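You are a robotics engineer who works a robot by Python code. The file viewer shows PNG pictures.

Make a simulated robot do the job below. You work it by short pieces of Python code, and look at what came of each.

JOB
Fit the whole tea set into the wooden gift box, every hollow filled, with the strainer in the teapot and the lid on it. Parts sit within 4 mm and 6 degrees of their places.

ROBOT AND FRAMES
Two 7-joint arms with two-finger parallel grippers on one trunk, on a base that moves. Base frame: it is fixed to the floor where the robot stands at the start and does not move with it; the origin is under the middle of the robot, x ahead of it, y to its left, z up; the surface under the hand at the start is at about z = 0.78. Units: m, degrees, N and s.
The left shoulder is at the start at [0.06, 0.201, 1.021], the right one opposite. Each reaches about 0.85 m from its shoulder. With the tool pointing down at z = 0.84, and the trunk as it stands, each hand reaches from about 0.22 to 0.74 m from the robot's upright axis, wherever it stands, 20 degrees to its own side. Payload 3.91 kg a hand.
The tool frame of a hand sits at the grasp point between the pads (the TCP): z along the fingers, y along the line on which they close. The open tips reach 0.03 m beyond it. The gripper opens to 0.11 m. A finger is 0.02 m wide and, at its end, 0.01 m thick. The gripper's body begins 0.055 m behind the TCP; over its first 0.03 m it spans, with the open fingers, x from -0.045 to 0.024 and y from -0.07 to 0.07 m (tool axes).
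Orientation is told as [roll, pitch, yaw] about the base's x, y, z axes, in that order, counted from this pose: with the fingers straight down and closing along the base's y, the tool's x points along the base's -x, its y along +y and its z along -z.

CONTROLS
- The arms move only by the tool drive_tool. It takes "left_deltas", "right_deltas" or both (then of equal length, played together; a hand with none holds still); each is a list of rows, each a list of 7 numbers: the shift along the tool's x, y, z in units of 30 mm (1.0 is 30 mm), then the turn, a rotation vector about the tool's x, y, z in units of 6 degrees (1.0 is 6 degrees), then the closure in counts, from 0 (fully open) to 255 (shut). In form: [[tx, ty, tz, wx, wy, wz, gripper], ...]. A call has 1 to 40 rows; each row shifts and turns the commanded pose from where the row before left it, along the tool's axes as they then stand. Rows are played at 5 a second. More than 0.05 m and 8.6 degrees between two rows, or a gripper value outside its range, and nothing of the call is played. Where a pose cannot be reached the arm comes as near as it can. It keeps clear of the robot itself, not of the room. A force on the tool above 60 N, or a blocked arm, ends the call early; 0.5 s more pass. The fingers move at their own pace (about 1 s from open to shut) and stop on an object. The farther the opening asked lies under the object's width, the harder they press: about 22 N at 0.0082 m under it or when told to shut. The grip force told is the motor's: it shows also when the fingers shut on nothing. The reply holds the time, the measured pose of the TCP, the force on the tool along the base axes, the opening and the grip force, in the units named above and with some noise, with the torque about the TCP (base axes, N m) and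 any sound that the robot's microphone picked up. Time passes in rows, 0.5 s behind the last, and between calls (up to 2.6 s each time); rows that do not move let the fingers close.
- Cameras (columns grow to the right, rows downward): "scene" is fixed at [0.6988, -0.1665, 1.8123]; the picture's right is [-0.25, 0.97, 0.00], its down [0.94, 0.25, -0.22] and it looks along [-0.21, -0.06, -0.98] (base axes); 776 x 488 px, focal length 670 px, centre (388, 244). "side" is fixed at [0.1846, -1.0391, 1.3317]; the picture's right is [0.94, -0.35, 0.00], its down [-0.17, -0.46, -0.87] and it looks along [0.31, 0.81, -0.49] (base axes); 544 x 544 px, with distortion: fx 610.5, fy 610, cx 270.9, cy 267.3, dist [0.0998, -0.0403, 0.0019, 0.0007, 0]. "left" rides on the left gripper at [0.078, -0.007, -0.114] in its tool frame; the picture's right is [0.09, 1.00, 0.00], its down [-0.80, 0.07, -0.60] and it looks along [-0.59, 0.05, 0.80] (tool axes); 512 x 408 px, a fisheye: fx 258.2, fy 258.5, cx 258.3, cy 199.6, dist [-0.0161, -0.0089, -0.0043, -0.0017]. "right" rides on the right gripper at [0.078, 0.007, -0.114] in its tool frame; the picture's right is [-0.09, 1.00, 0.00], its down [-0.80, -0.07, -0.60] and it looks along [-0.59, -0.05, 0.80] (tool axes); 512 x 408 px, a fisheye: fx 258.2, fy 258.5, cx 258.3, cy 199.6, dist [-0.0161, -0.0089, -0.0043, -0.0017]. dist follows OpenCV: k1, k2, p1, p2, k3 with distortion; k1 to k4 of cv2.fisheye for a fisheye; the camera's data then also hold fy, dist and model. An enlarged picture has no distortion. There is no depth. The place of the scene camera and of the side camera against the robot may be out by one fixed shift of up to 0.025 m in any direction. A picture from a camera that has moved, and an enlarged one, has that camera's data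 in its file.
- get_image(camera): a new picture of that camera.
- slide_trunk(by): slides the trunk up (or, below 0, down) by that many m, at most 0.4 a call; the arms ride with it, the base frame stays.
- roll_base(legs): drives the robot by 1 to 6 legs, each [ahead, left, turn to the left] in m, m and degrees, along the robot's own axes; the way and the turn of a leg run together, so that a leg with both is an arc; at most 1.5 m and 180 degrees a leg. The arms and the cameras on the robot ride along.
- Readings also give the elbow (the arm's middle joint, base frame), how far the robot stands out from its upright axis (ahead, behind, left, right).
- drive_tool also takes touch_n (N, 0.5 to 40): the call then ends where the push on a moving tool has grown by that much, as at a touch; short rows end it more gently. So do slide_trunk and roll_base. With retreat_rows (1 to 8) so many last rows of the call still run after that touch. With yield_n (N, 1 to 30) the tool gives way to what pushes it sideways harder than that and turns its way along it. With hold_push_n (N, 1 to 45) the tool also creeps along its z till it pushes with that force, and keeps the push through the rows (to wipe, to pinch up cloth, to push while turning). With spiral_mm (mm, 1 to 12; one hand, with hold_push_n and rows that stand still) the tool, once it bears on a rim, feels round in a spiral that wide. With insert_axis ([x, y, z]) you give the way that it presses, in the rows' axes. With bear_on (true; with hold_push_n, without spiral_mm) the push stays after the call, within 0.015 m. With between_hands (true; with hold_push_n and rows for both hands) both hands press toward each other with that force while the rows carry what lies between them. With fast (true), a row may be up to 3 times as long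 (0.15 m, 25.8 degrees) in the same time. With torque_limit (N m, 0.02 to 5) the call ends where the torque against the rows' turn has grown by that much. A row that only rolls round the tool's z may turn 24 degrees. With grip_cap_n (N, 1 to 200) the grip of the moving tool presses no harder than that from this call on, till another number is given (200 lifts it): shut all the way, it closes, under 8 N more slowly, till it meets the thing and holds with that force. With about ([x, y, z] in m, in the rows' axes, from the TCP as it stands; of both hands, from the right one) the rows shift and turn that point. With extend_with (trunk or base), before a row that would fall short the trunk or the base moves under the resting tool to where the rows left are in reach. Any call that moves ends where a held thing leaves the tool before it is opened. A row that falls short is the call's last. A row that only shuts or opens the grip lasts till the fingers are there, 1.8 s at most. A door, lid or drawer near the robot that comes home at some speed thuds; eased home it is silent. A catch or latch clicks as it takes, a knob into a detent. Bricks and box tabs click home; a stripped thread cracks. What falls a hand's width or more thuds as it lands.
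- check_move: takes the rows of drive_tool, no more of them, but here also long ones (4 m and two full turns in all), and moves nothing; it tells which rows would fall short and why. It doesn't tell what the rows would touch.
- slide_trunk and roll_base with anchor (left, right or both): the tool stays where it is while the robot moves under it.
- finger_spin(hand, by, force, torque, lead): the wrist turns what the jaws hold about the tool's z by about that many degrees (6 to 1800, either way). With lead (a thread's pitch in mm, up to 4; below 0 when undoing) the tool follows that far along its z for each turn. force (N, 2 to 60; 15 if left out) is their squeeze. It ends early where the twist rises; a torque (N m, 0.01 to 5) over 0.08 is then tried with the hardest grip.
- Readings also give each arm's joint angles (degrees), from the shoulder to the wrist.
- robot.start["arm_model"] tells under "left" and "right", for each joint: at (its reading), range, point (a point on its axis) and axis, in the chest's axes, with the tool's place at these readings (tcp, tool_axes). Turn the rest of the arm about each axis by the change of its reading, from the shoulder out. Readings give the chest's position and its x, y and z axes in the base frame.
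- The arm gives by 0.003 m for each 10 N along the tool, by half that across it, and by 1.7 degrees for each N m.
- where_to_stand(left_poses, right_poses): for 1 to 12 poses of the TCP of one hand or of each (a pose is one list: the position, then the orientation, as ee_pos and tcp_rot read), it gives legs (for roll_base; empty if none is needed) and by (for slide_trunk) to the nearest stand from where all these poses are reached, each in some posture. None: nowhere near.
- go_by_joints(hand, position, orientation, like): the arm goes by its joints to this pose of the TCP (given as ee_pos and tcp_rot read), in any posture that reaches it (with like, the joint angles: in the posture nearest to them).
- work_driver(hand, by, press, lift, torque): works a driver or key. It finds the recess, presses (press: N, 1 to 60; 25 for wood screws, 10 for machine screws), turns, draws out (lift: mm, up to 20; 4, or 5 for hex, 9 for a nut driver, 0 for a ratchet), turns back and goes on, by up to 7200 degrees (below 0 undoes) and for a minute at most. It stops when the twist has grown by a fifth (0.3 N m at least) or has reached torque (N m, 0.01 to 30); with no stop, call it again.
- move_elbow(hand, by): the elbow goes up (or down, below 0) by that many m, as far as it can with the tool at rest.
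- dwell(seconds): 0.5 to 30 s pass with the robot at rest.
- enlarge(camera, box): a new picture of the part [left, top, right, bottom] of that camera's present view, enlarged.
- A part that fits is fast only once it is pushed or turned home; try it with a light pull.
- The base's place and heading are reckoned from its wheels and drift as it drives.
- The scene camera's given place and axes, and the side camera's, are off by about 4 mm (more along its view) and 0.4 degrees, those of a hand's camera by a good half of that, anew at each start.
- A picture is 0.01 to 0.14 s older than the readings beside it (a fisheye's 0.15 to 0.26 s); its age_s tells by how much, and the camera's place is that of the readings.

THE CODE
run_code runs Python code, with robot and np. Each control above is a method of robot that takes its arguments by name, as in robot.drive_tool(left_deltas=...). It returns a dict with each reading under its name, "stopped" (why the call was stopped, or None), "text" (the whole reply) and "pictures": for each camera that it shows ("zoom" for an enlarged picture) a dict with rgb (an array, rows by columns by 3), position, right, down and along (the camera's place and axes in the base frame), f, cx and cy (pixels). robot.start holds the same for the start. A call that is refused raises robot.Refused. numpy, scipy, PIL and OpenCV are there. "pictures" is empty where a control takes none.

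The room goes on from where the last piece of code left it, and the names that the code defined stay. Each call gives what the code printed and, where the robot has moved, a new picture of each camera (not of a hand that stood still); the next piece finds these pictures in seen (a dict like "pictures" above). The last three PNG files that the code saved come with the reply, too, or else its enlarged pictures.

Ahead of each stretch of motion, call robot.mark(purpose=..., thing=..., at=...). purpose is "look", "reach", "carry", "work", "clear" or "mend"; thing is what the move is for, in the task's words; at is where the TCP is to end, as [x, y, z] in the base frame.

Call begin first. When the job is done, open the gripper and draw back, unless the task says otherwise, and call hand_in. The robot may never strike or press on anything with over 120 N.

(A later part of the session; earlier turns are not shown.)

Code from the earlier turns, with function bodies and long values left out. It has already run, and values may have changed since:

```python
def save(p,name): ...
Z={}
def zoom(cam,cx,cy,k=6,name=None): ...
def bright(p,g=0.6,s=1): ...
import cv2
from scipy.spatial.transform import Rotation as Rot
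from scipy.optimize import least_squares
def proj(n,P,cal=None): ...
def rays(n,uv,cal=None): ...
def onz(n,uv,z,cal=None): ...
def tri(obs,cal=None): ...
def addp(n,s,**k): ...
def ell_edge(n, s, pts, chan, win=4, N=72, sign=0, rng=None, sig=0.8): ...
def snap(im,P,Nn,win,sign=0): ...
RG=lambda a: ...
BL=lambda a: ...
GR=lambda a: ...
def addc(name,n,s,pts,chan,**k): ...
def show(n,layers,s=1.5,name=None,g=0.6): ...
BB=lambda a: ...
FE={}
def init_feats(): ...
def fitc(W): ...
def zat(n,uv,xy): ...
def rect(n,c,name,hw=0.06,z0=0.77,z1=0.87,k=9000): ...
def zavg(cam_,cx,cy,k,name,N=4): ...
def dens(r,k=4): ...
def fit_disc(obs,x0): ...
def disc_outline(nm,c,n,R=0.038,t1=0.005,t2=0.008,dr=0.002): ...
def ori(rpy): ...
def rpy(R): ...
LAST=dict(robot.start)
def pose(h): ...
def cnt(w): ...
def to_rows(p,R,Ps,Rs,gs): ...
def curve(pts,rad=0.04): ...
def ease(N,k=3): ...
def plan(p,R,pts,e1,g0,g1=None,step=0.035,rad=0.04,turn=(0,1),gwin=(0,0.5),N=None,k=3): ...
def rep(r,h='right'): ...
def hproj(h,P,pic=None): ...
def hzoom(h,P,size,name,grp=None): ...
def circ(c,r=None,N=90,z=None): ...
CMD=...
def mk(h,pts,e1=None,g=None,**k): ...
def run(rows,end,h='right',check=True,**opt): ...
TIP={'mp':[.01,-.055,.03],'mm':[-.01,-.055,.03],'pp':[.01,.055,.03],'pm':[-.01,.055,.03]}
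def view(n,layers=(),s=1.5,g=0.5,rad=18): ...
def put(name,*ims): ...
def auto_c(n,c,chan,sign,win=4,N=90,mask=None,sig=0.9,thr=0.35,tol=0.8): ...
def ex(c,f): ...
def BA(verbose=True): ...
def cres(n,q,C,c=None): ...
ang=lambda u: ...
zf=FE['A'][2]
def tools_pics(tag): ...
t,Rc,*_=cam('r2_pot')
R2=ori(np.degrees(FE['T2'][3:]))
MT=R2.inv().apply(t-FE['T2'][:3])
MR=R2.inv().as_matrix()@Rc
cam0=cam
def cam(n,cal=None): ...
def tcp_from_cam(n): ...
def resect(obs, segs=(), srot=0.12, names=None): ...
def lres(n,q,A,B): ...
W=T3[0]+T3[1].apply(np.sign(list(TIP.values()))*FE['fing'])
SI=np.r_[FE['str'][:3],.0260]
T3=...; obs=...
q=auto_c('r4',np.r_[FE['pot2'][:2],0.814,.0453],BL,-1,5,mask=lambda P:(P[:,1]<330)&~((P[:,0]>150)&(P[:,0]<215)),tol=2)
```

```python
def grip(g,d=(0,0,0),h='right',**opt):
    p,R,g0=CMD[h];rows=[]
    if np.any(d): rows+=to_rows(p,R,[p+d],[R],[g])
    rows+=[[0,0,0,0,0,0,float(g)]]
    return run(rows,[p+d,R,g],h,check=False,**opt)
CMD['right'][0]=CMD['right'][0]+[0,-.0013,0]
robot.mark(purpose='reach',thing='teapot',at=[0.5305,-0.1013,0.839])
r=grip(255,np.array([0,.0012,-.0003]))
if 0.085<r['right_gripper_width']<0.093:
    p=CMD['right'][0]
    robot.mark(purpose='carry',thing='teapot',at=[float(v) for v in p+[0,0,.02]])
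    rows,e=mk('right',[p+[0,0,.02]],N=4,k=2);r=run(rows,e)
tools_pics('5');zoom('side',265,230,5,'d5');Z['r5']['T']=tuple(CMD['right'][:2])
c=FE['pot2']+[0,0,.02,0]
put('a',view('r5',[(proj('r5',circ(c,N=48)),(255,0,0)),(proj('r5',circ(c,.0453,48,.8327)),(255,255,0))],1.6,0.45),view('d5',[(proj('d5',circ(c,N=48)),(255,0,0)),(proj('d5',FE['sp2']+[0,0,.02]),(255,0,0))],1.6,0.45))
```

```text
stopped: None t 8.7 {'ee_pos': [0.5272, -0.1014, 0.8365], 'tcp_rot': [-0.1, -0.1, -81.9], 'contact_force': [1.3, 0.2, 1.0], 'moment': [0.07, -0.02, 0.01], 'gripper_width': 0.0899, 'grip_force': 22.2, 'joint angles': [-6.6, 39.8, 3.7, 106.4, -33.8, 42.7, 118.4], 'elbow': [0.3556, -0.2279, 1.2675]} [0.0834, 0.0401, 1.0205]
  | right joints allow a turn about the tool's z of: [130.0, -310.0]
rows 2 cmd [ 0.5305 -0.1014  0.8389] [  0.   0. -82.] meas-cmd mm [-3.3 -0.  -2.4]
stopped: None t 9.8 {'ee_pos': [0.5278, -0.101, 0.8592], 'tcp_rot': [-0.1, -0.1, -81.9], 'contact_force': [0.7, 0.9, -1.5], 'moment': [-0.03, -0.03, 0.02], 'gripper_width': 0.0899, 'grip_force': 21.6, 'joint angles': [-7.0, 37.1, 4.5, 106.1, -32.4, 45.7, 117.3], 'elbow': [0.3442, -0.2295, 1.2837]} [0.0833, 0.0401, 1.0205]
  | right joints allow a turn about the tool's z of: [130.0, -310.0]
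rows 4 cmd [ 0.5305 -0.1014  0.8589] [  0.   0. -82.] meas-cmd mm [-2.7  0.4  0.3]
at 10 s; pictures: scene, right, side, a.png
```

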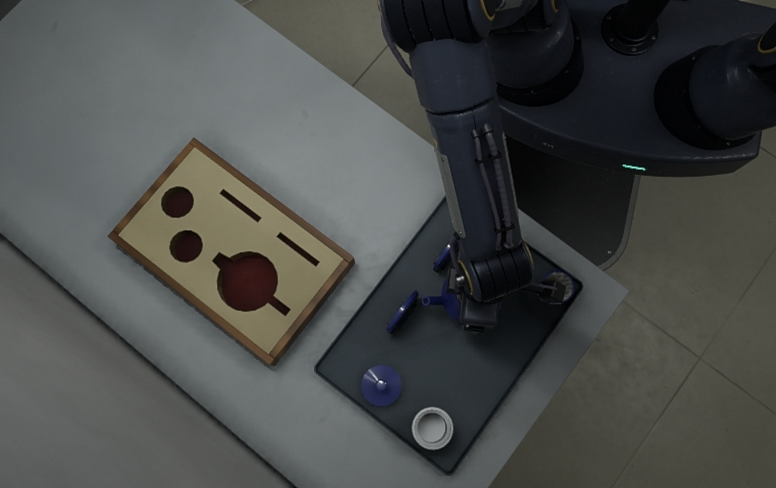

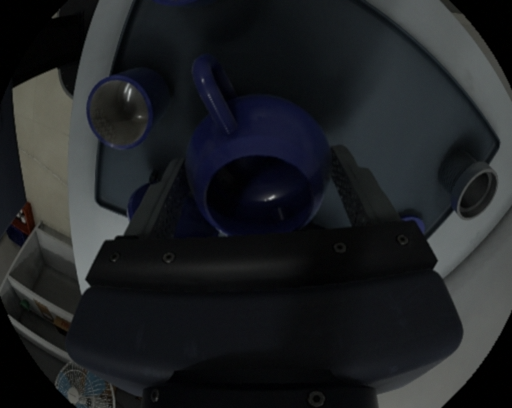

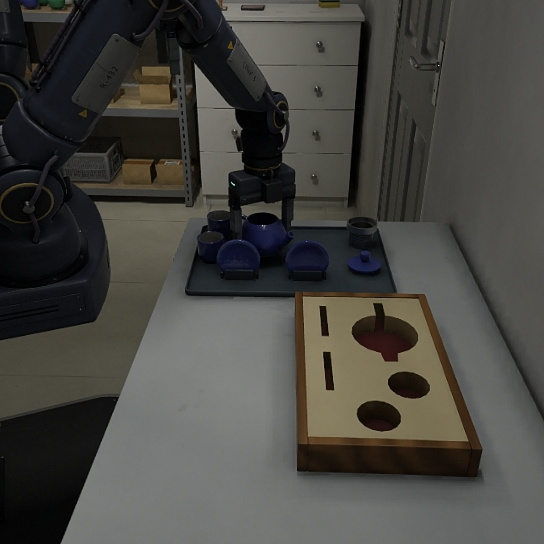

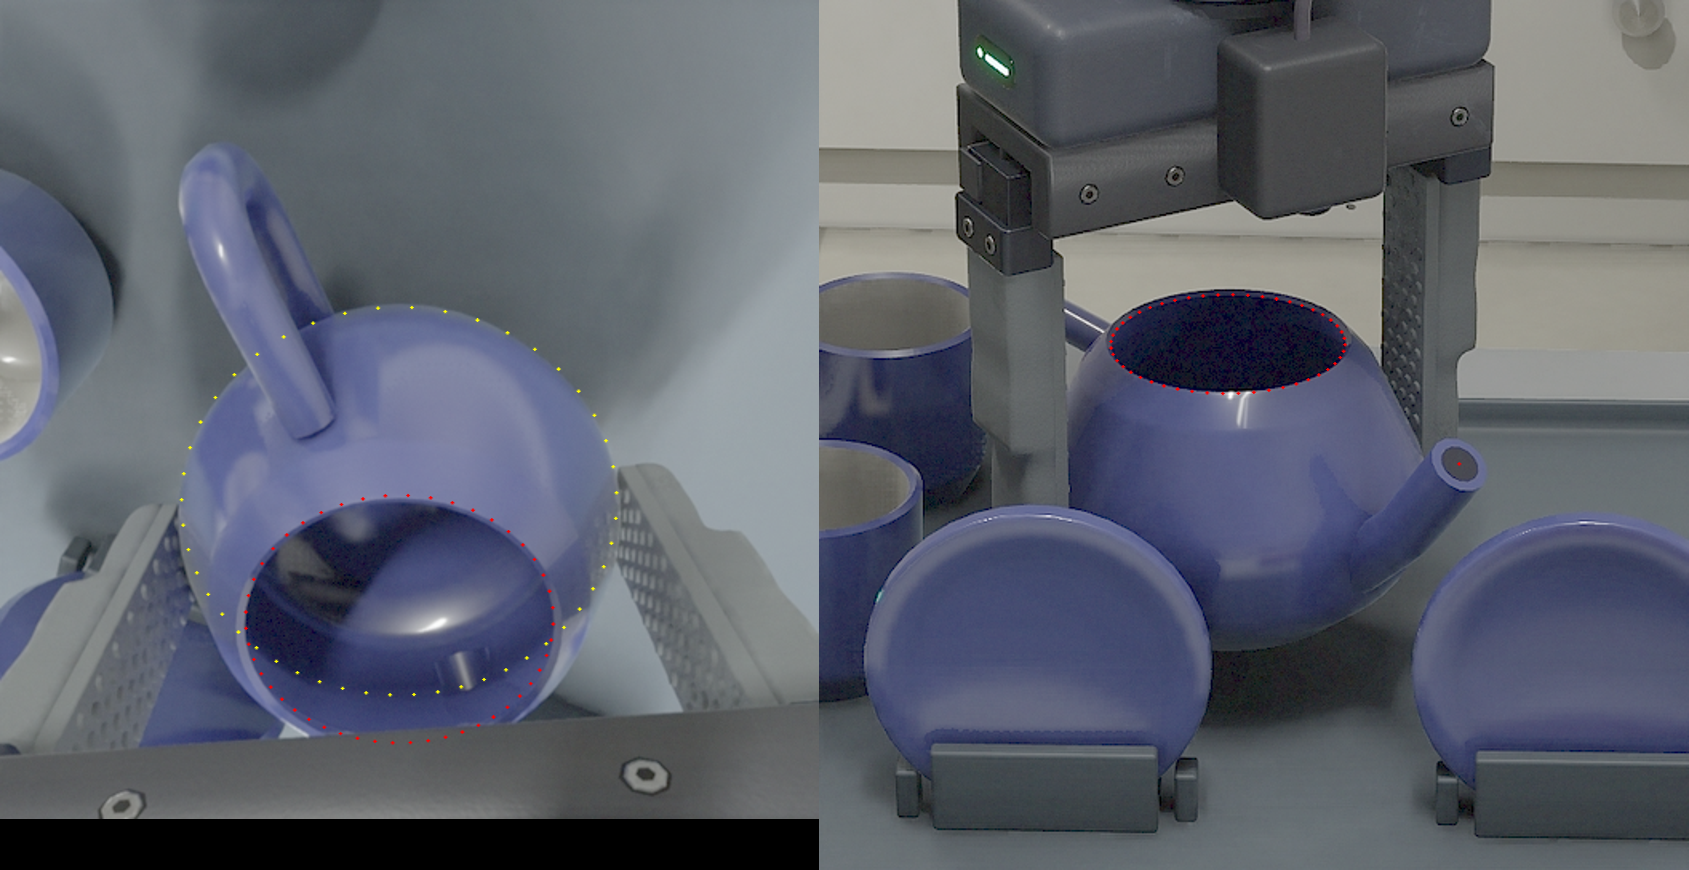

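```python
V=onz('s_hpot',np.array([(496,93),(581,81.5),(666,97),(741,136),(798,198),(833,274),(841.5,359),(822,446),(713,582),(633,620),(545,632),(459,617),(383,576),(325,513),(291,435),(285,349),(305,263),(416,132)])/1.5,zf)
HP=np.r_[fitc(V)[:2],zf,0.0466];print(HP)
p=CMD['right'][0];tgt=[HP[0],HP[1],0.882]
robot.mark(purpose='carry',thing='teapot',at=[float(v) for v in tgt])
rows,e=mk('right',[[p[0],p[1],0.955],[tgt[0],tgt[1],0.955],tgt],[0,0,-129.5],rad=[(0.04,0.05),(0.12,0.06)],turn=(0.18,0.88),step=0.032,k=4)
rows+=[[0,0,0,0,0,0,255]]
r=run(rows,e)
tools_pics('6');zoom('side',387,318,5,'d6');zoom('scene',250,283,6,'s6');Z['r6']['T']=tuple(CMD['right'][:2])
dz=0.882-0.8389
c=np.r_[HP[:2],FE['pot2'][2]+dz,.0265];HV=np.vstack([V]+[FE[k] for k in 'A B C D E F G H a1 b1 c1 d1 a2 b2 c2 d2'.split()])
hd=np.array([np.cos(np.radians(67.73)),np.sin(np.radians(67.73)),0]);sp=np.r_[HP[:2],FE['sp2'][2]+dz]-hd*.071
for n,s in(('r6',2),('d6',2),('s6',1.5)):
    put(n,view(n,[(proj(n,circ(c,N=48)),(255,0,0)),(proj(n,circ(c,.0453,48,.8127+dz)),(255,255,0)),(proj(n,HV),(0,255,0)),(proj(n,sp),(255,0,0))],s,0.5))
```

```text
[ 0.5955 -0.4335  0.8213  0.0466]
stopped: None t 14.5 {'ee_pos': [0.5914, -0.4325, 0.8816], 'tcp_rot': [-0.2, 0.0, -129.5], 'contact_force': [-0.3, 0.4, -1.4], 'moment': [-0.02, 0.04, -0.01], 'gripper_width': 0.0899, 'grip_force': 21.9, 'joint angles': [23.6, 38.9, -6.6, 71.3, -15.2, 61.1, 107.5], 'elbow': [0.3394, -0.3327, 1.241]} [0.0839, 0.0408, 1.02]
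  | right joints allow a turn about the tool's z of: [100.0, -300.0]
rows 20 cmd [ 0.5955 -0.4335  0.882 ] [   0.     0.  -129.5] meas-cmd mm [-4.1  1.  -0.4]
at 15 s; pictures: scene, right, side, r6.png, d6.png, s6.png
```

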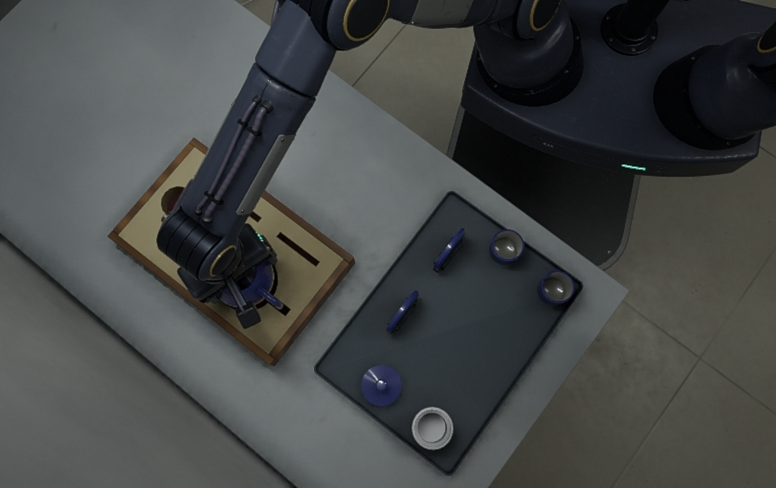

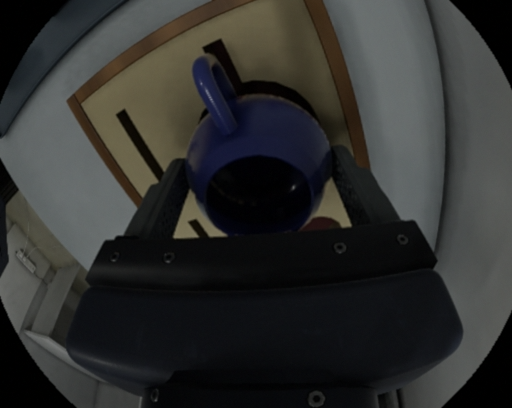

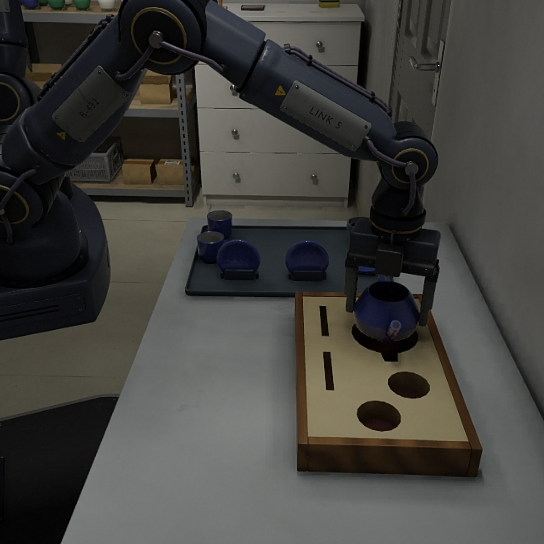

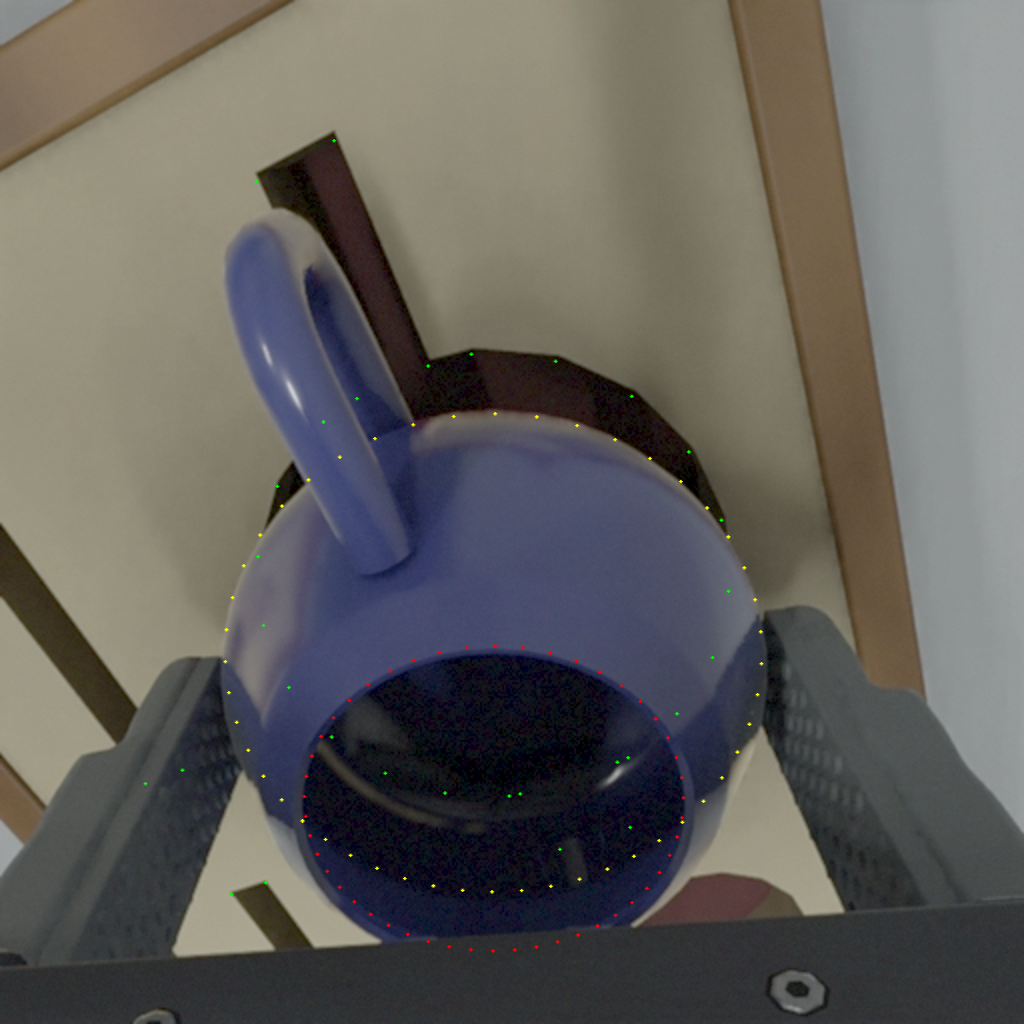

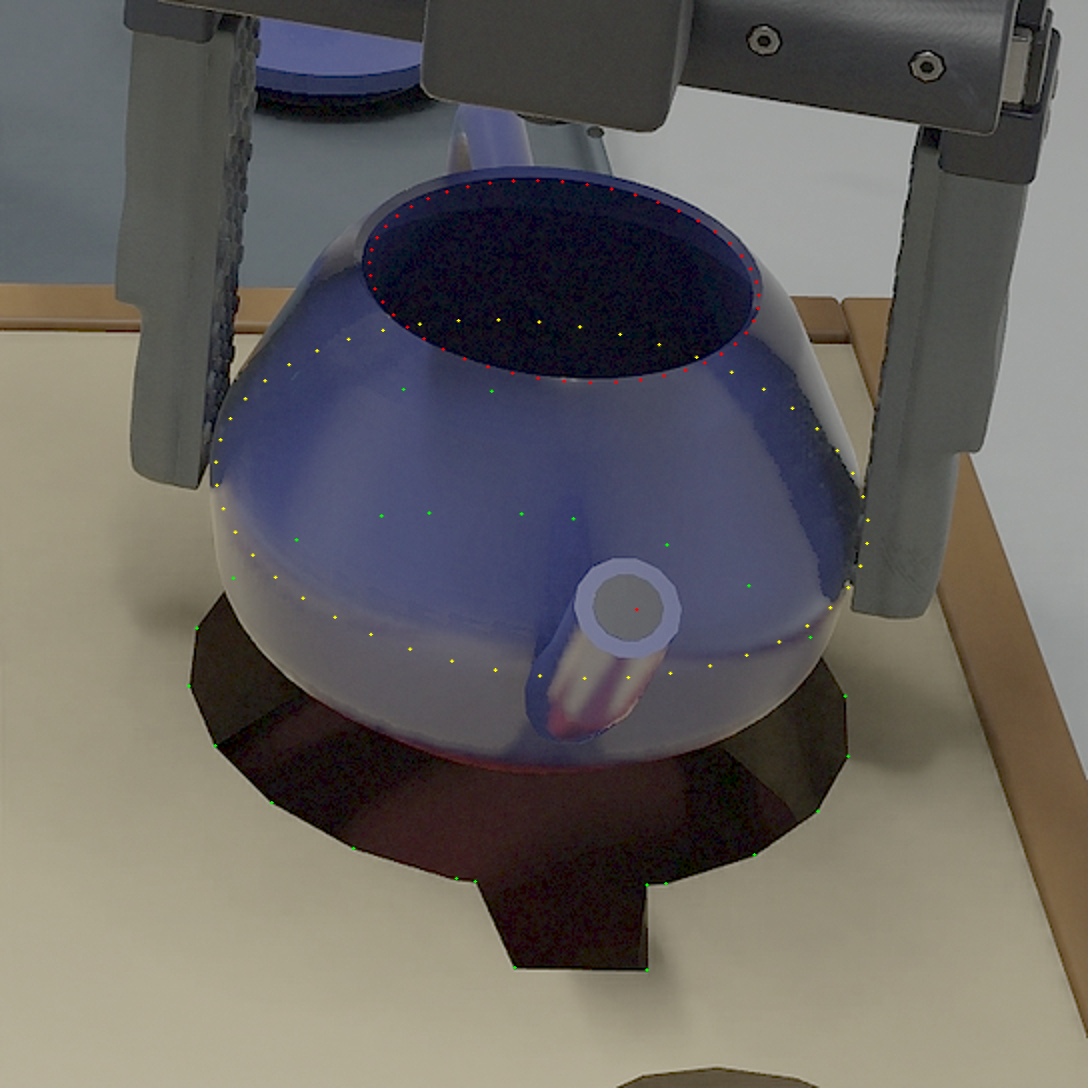

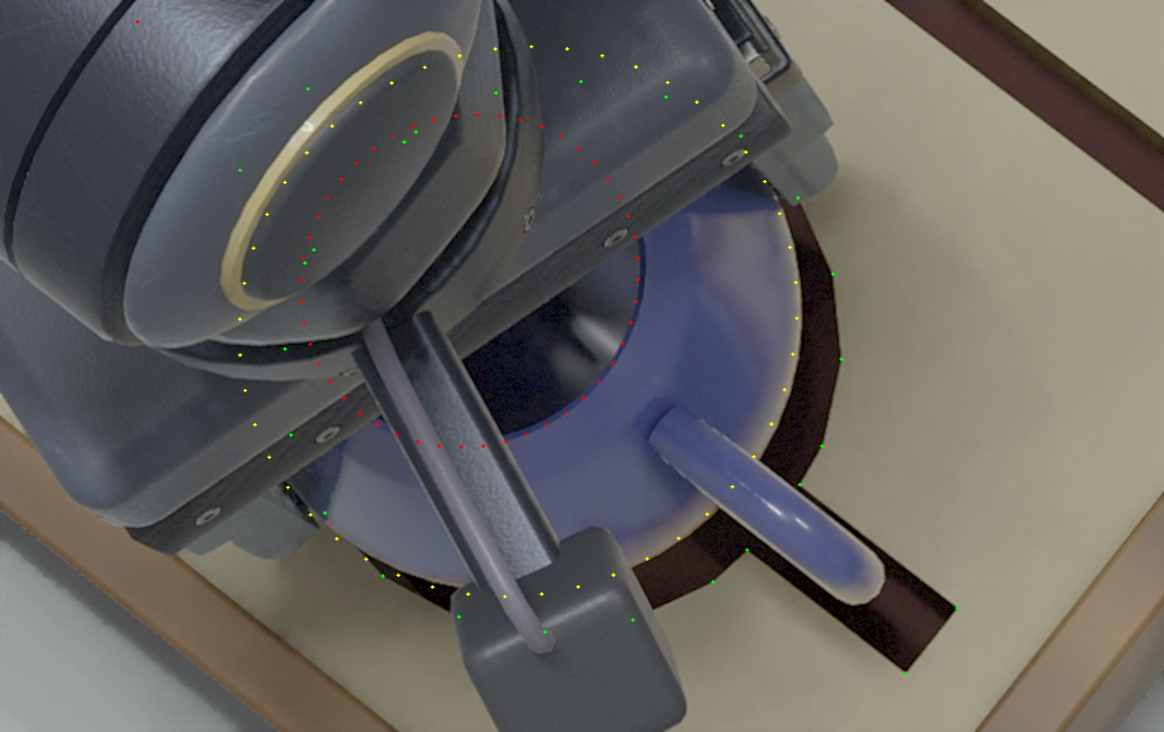

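```python
def fit_circle(obs,C0,zprior=0.003):
    def res(x): return np.concatenate([cres(n,q,C+np.r_[x/1000,0])*min(1,np.sqrt(15/len(q))) for n,q,C in obs]+[[x[2]/1000/zprior*0.4]])
    s=least_squares(res,np.zeros(3),loss='soft_l1',f_scale=.5);print('n',[len(o[1]) for o in obs],'offset mm',s.x.round(2),'rms',s.fun.std().round(2));return s.x/1000
cb=np.r_[c[:2],.8127+dz,.0453];d=np.zeros(3)
for it in range(2):
    D4=np.r_[d,0]
    obs=[('d6',auto_c('d6',c+D4,BB,1,5-2*it),c),('s6',auto_c('s6',c+D4,BB,1,4,mask=lambda P:(P[:,0]>515/1.5)&(P[:,1]>250/1.5)),c),
     ('s6',auto_c('s6',cb+D4,BB,-1,4,mask=lambda P:((P[:,0]>765/1.5)&(P[:,1]>220/1.5))|((P[:,0]>635/1.5)&(P[:,1]>520/1.5))),cb)]
    d=fit_circle(obs,c)
print(onz('d6',np.array((628,607.5))/2,sp[2]+d[2])-sp)
d_pot=d
```

```text
n [65, 9, 16] offset mm [-0.53  0.74  0.18] rms 0.74
n [85, 13, 16] offset mm [-0.53  0.79  0.15] rms 0.43
[[-0.0009  0.0006  0.0002]]
at 15 s; pictures: none, as the robot has not moved
```

```python
p=CMD['right'][0];tgt=np.r_[p[:2]-d_pot[:2],0.8522]
robot.mark(purpose='carry',thing='teapot',at=[float(v) for v in tgt])
rows,e=mk('right',[[tgt[0],tgt[1],0.873],tgt],N=7,k=2,rad=0.002)
r=run(rows,e,touch_n=5)
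zoom('side',387,318,5,'d7');zoom('scene',250,283,6,'s7')
dz=0.8522-0.8389;c=np.r_[HP[:2],FE['pot2'][2]+dz,.0265];sp=np.r_[HP[:2],FE['sp2'][2]+dz]-hd*.071
for n,s in(('d7',2),('s7',1.5)):
    put(n,view(n,[(proj(n,circ(c,N=48)),(255,0,0)),(proj(n,sp),(255,0,0))],s,0.5))
```

```text
stopped: None t 16.4 {'ee_pos': [0.5919, -0.4332, 0.852], 'tcp_rot': [-0.1, 0.0, -129.6], 'contact_force': [-1.0, 0.3, -2.8], 'moment': [0.0, -0.02, -0.01], 'gripper_width': 0.0899, 'grip_force': 22.3, 'joint angles': [25.6, 41.6, -5.1, 72.0, -16.6, 57.5, 108.3], 'elbow': [0.3458, -0.3367, 1.2262]} [0.0839, 0.0408, 1.0202]
  | right joints allow a turn about the tool's z of: [100.0, -300.0]
rows 7 cmd [ 0.5961 -0.4343  0.8522] [   0.     0.  -129.5] meas-cmd mm [-4.2  1.1 -0.2]
at 16 s; pictures: scene, right, side, d7.png, s7.png
```

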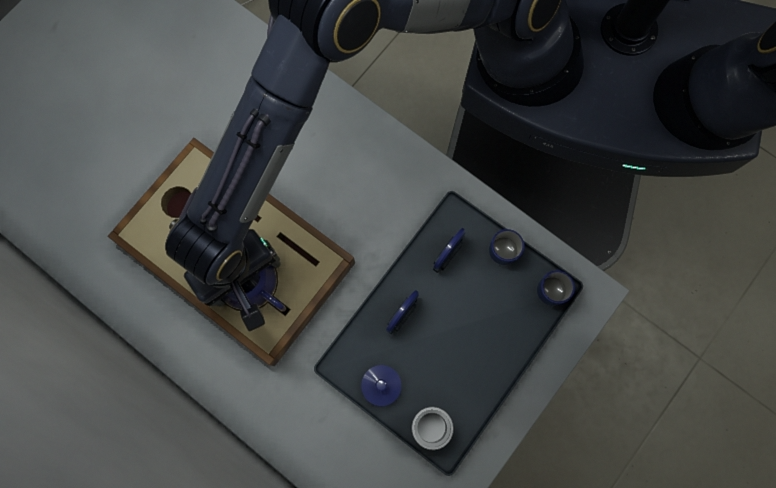

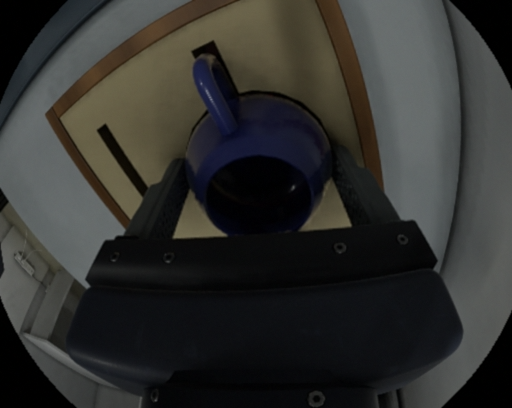

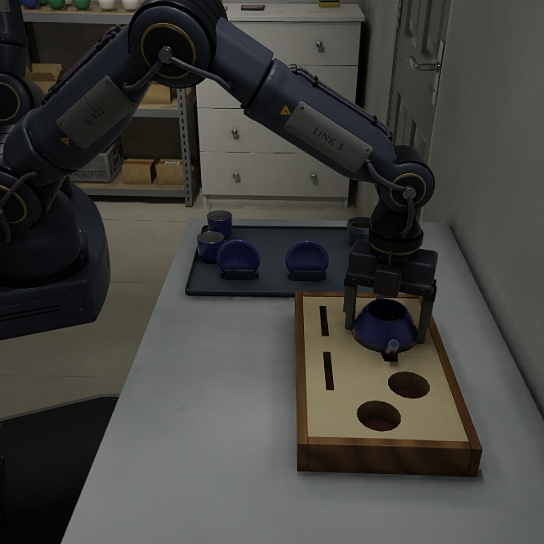

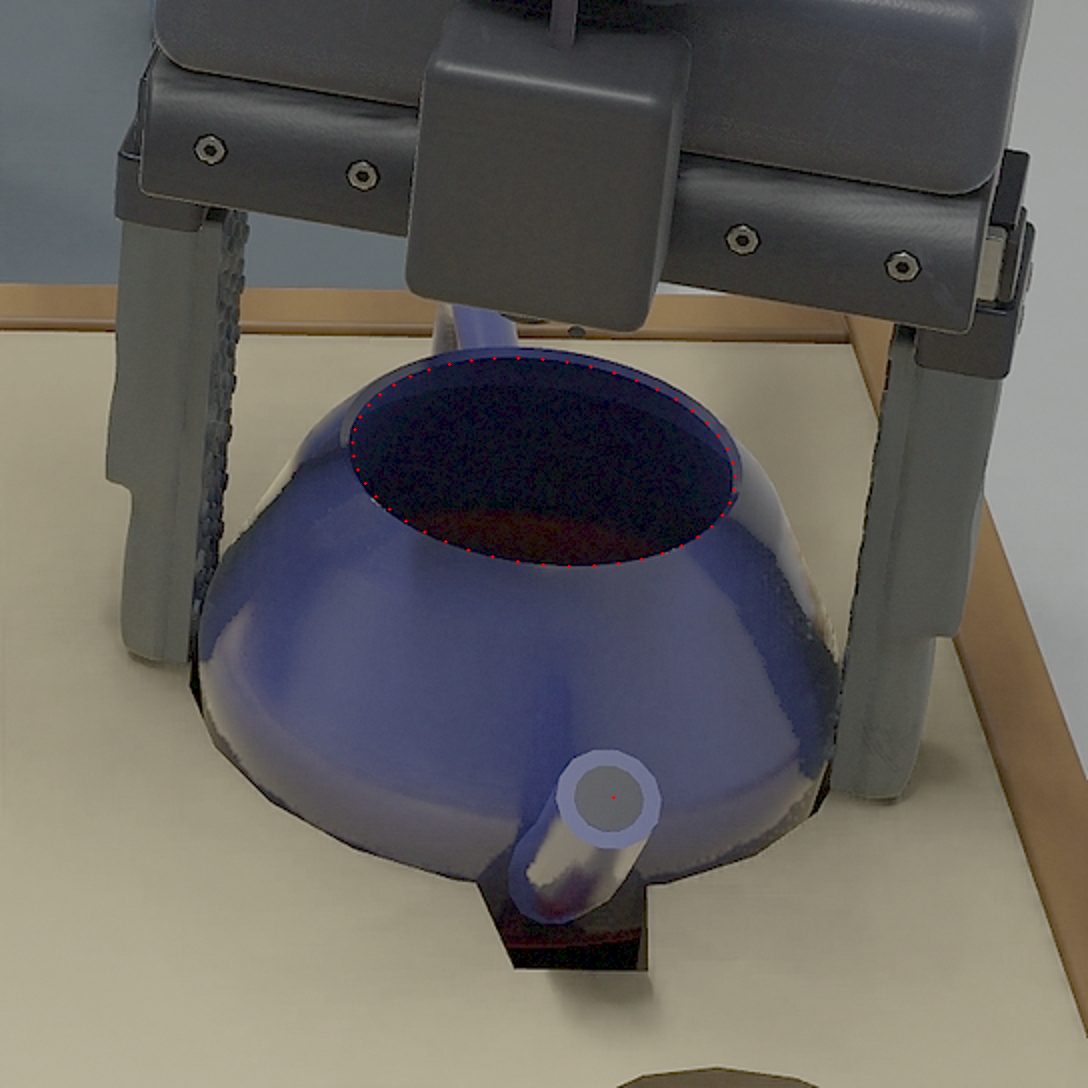

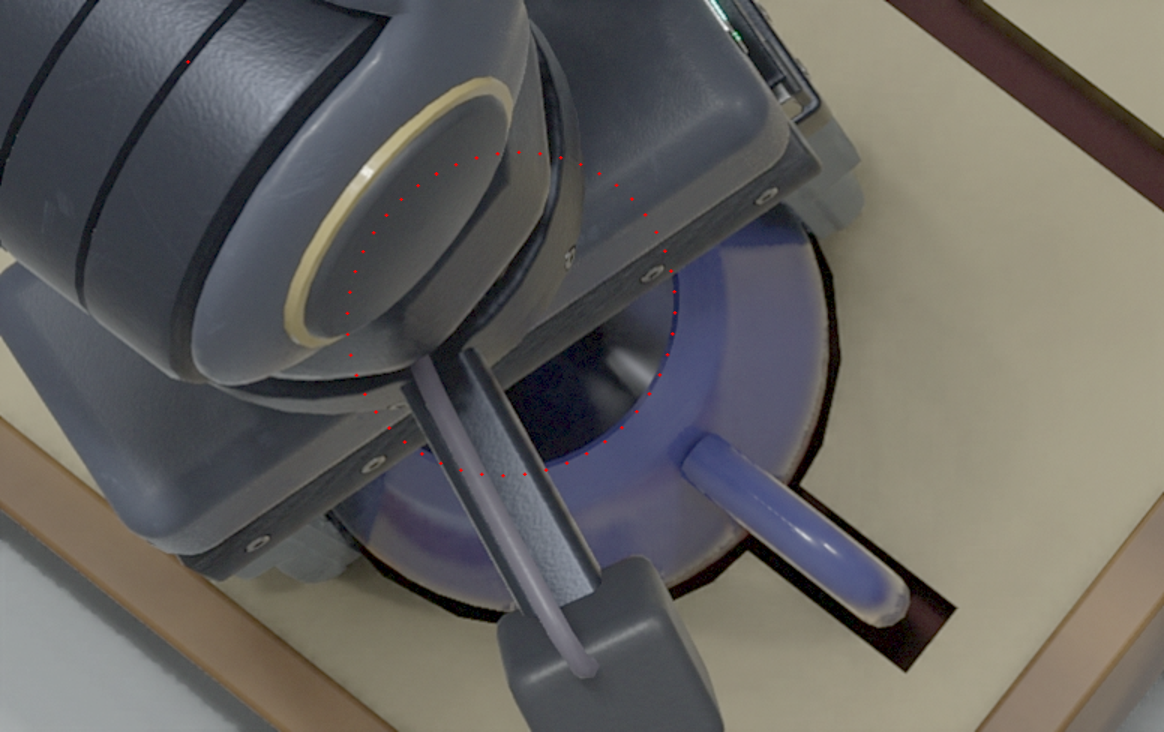

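```python
p,R,g=CMD['right'];p1=p+[0,0,-.0008];go=cnt(0.100)
robot.mark(purpose='clear',thing='teapot',at=[float(v) for v in p1])
r=run(to_rows(p,R,[p1,p1],[R,R],[255,go]),[p1,R,go],check=False)
zoom('side',387,318,5,'d8');zoom('scene',250,283,6,'s8')
dz=0.7915-0.7838;c=np.r_[HP[:2],FE['pot2'][2]+dz,.0265]
q=auto_c('d8',c,BB,1,7);f=fitc(onz('d8',q,c[2]));print(len(q),f,HP)
assert len(q)>40 and np.linalg.norm(f[:2]-HP[:2])<0.003 and r['right_gripper_width']>0.097
s=FE['str'];tgt=[s[0],s[1],0.878]
robot.mark(purpose='reach',thing='strainer',at=[float(v) for v in tgt])
rows,e=mk('right',[[p1[0],p1[1],0.93],[s[0],s[1],0.93],tgt],[0,0,-90],g=cnt(0.08),rad=[(0.035,0.06),(0.1,0.045)],turn=(0.15,0.9),gwin=(0.3,1),step=0.042)
r=run(rows,e)
zoom('side',387,318,5,'d9');zoom('scene',250,283,6,'s9');tools_pics('9');zoom('side',362,225,6,'d9s');Z['r9']['T']=tuple(CMD['right'][:2])
sp=np.r_[HP[:2],FE['sp2'][2]+dz]-hd*.071
put('a',*[view(n,[(proj(n,circ(c,N=48)),(255,0,0)),(proj(n,sp),(255,0,0)),(proj(n,HV),(0,255,0))],1.4,0.5) for n in('d9','s9')])
def tips():
    p,R=CMD['right'][:2];return p+R.apply(np.sign(list(TIP.values()))*[.0097,LAST['right_gripper_width']/2+.0008,.03])
put('b',*[view(n,[(proj(n,circ(SI,N=48)),(255,0,0)),(proj(n,tips()),(0,255,0))],1.6,0.5) for n in('r9','d9s')])
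```

```text
stopped: None t 17.2 {'ee_pos': [0.5917, -0.4328, 0.8516], 'tcp_rot': [-0.1, 0.0, -129.6], 'contact_force': [1.0, 0.2, 2.3], 'moment': [-0.05, 0.02, -0.02], 'gripper_width': 0.0998, 'grip_force': 0.1, 'joint angles': [25.5, 41.6, -5.2, 72.1, -16.6, 57.4, 108.3], 'elbow': [0.3458, -0.3367, 1.2262]} [0.0837, 0.041, 1.0202]
  | right joints allow a turn about the tool's z of: [100.0, -300.0]
rows 2 cmd [ 0.5961 -0.4343  0.8514] [   0.     0.  -129.5] meas-cmd mm [-4.4  1.5  0.2]
55 [ 0.5955 -0.4333  0.0277  0.0271  0.0279] [ 0.5955 -0.4335  0.8213  0.0466]
stopped: None t 21.3 {'ee_pos': [0.7272, -0.1112, 0.8783], 'tcp_rot': [0.0, -0.2, -90.1], 'contact_force': [0.1, -0.4, 0.5], 'moment': [0.01, 0.0, 0.01], 'gripper_width': 0.08, 'grip_force': 0.0, 'joint angles': [-5.0, 62.2, 4.5, 49.5, -25.2, 72.6, 105.7], 'elbow': [0.4377, -0.1894, 1.1793]} [0.0829, 0.0419, 1.0209]
  | right joints allow a turn about the tool's z of: [80.0, -290.0]
rows 14 cmd [ 0.7315 -0.1104  0.878 ] [  0.   0. -90.] meas-cmd mm [-4.3 -0.8  0.3]
at 21 s; pictures: scene, right, side, a.png, b.png
```

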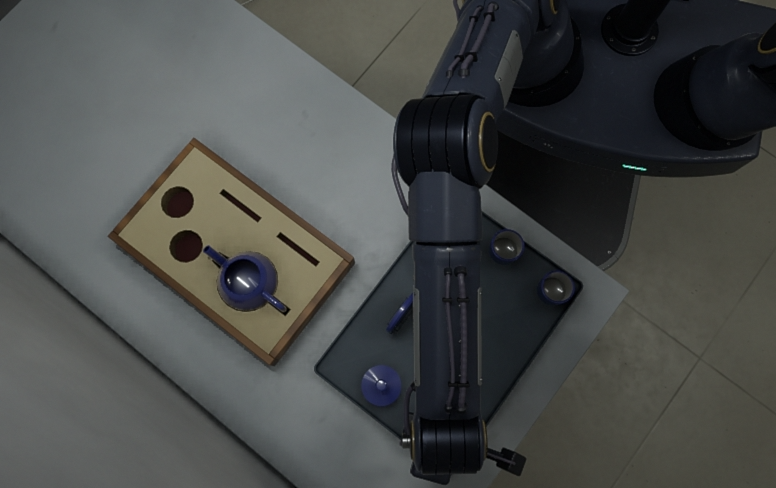

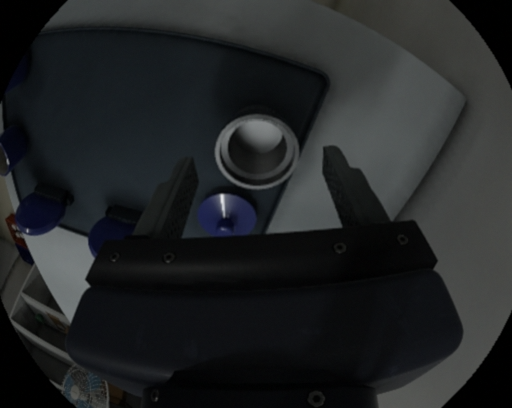

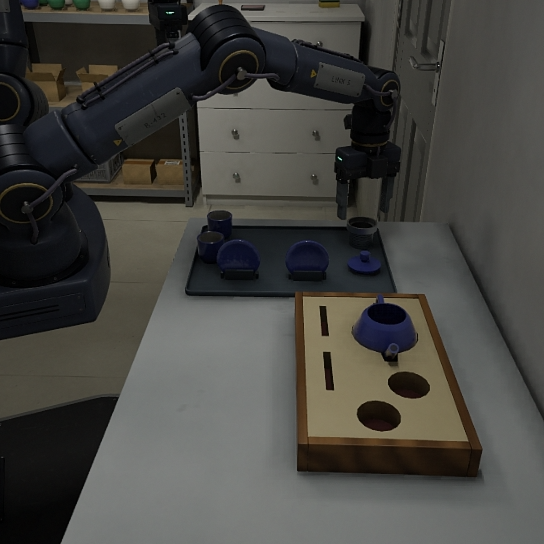

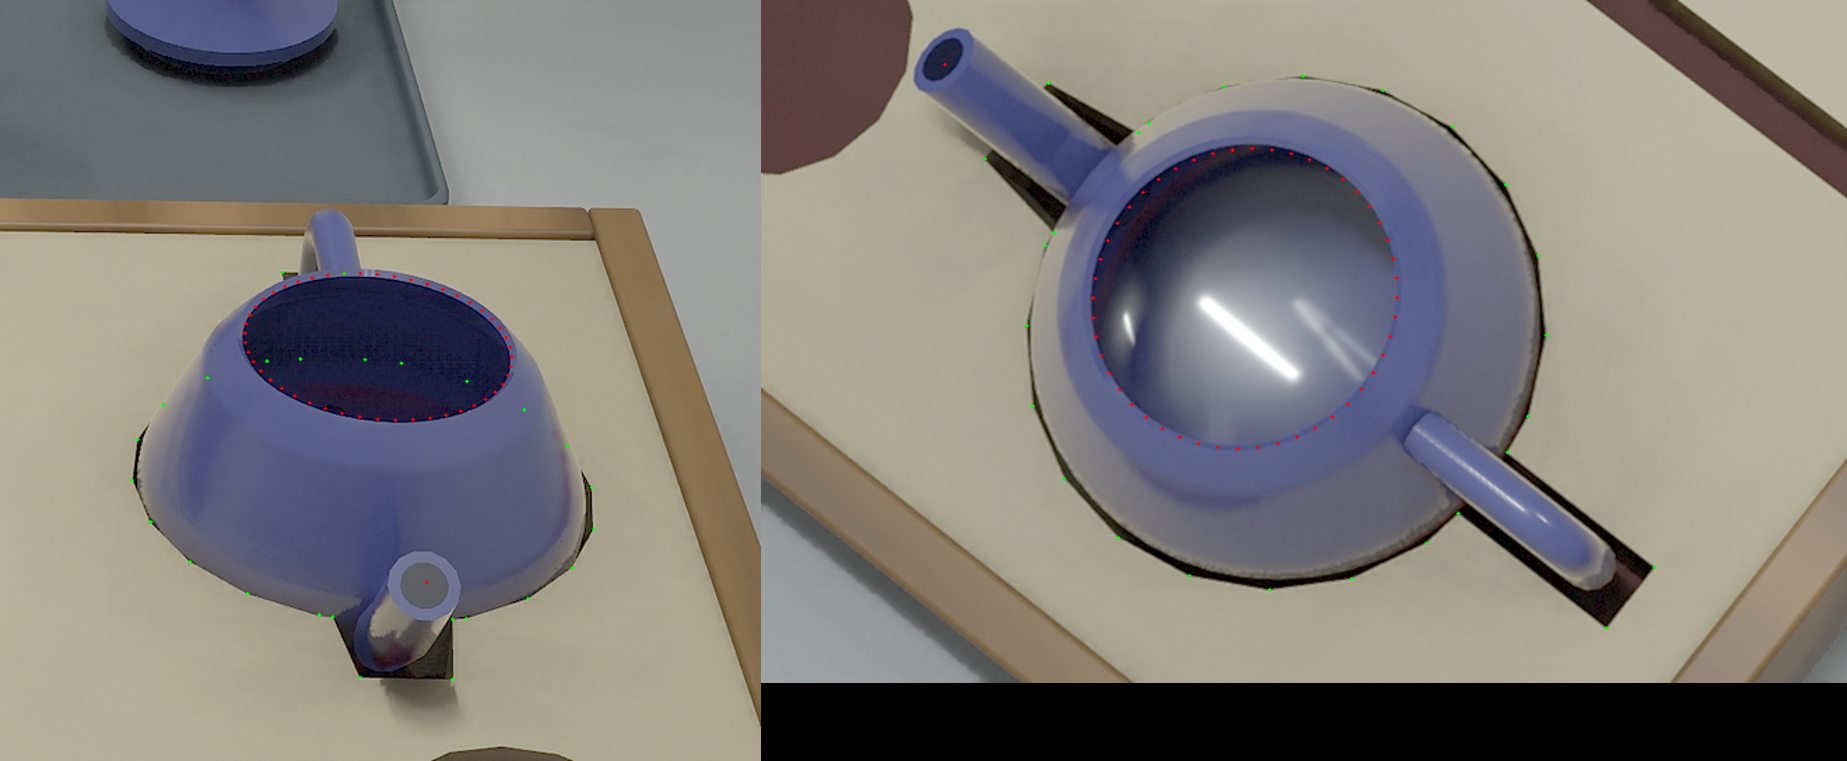

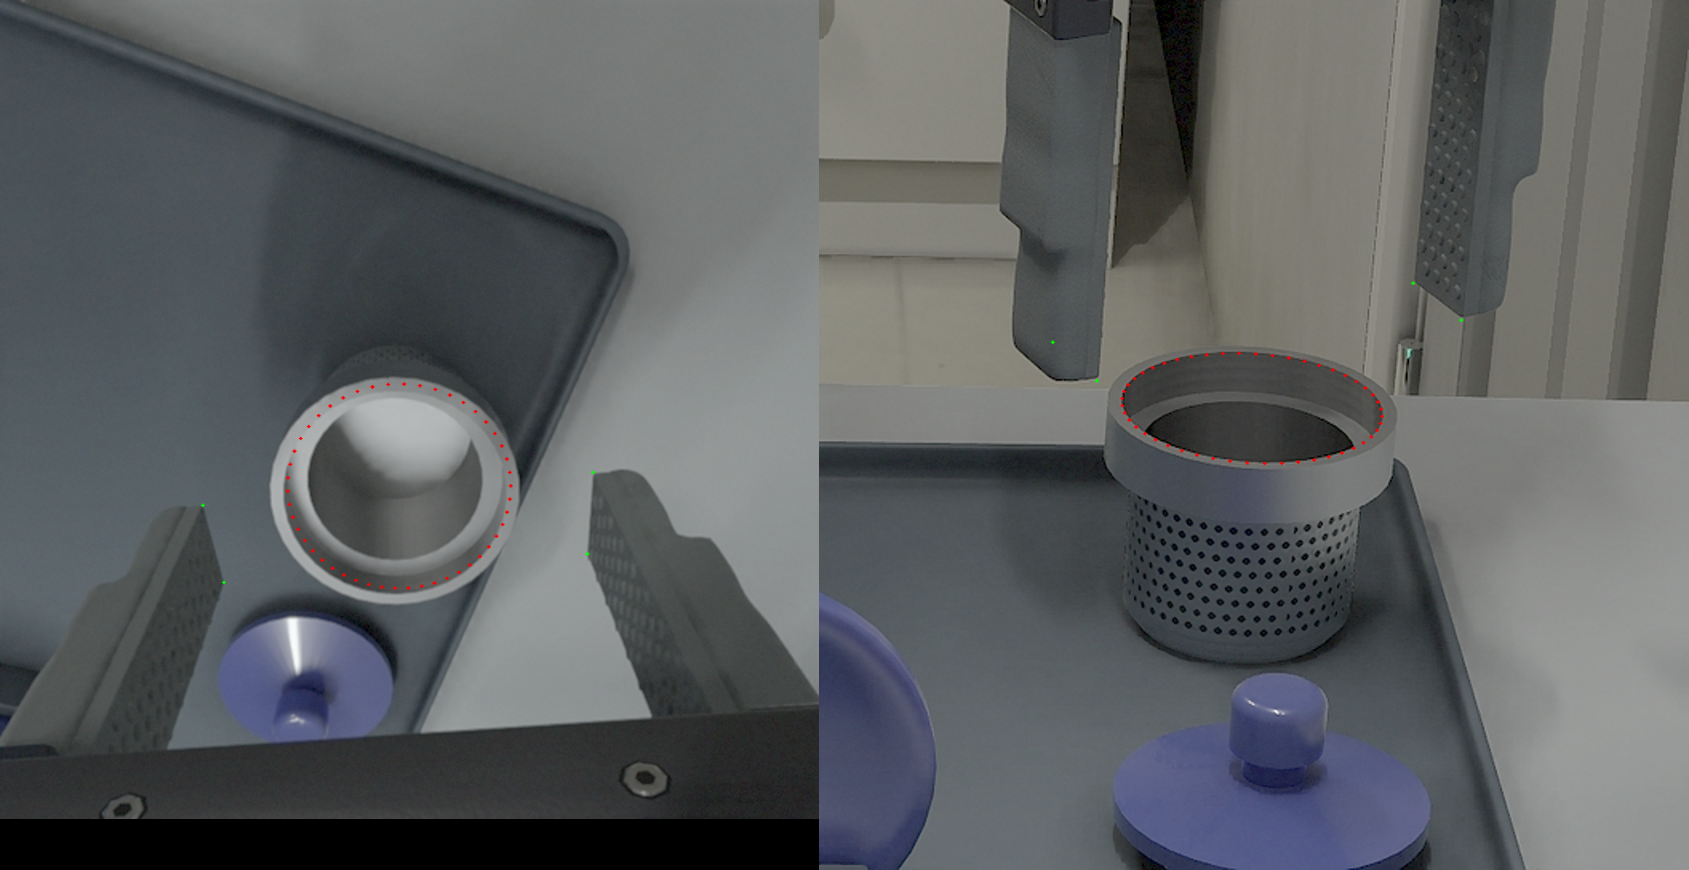

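```python
obs=[('d9',auto_c('d9',c,BB,1,4),c),('s9',auto_c('s9',c,BL,1,4),c)];POT=c+np.r_[fit_circle(obs,c),0];print(POT)
q=auto_c('r9',FE['str'],GR,-1,6,tol=1.2);T=resect([('r9',q,FE['str'])],srot=0.05)
CMD['right'][0]=CMD['right'][0]+[.0008,0,0]
tgt=np.r_[FE['str'][:2],0.8508]
robot.mark(purpose='reach',thing='strainer',at=[float(v) for v in tgt])
rows,e=mk('right',[tgt],N=4,k=2);rows+=[[0,0,0,0,0,0,255]];e[2]=255.
r=run(rows,e,grip_cap_n=14)
assert 0.054<r['right_gripper_width']<0.060
p=CMD['right'][0];tgt=np.r_[POT[:2]+[.0013,-.0008],0.929]
robot.mark(purpose='carry',thing='strainer',at=[float(v) for v in tgt])
rows,e=mk('right',[[p[0],p[1],0.96],[tgt[0],tgt[1],0.96],tgt],[0,0,-115],rad=[(0.08,0.08),(0.08,0.028)],turn=(0.12,0.88),step=0.036,k=3.5)
r=run(rows+[[0,0,0,0,0,0,255]],e)
zoom('side',390,290,5,'d10');zoom('scene',240,280,6,'s10');tools_pics('10');Z['r10']['T']=tuple(CMD['right'][:2])
dz=0.929-0.8508;c=np.r_[POT[:2],FE['str'][2]+dz,.0291]
for n,s in(('r10',1.6),('d10',1.8),('s10',1.5)):
    put(n,view(n,[(proj(n,circ(c,N=48)),(255,0,0)),(proj(n,circ(POT,N=48)),(0,255,0)),(proj(n,circ(c,.0235,48,.787+dz)),(255,255,0))],s,0.5))
```

```text
n [89, 90] offset mm [-0.63 -0.52 -0.25] rms 0.11
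[ 0.5949 -0.434   0.8552  0.0265]
tcp-cmd mm [ 1.16  1.51 -0.3 ] deg [ 0. -0.  0.] rms 0.12
stopped: None t 23.8 {'ee_pos': [0.7276, -0.1111, 0.8513], 'tcp_rot': [0.0, -0.2, -90.1], 'contact_force': [0.2, -0.1, 0.1], 'moment': [0.0, -0.02, 0.0], 'gripper_width': 0.0574, 'grip_force': 13.2, 'joint angles': [-4.3, 64.0, 3.8, 51.2, -25.4, 69.0, 106.0], 'elbow': [0.4434, -0.1887, 1.1669]} [0.083, 0.042, 1.0209]
  | right joints allow a turn about the tool's z of: [80.0, -290.0]
rows 5 cmd [ 0.7315 -0.1104  0.8508] [  0.   0. -90.] meas-cmd mm [-3.9 -0.7  0.5]
stopped: None t 28.3 {'ee_pos': [0.5942, -0.4385, 0.9276], 'tcp_rot': [0.1, 0.0, -115.0], 'contact_force': [0.0, -0.1, -0.9], 'moment': [0.04, 0.0, -0.03], 'gripper_width': 0.0574, 'grip_force': 13.2, 'joint angles': [24.2, 35.8, -3.7, 67.8, -16.8, 67.8, 93.1], 'elbow': [0.3211, -0.3297, 1.2522]} [0.0828, 0.0389, 1.0206]
  | right joints allow a turn about the tool's z of: [110.0, -280.0]
rows 17 cmd [ 0.5962 -0.4348  0.929 ] [   0.    0. -115.] meas-cmd mm [-2.  -3.7 -1.4]
at 28 s; pictures: scene, right, side, r10.png, d10.png, s10.png
```

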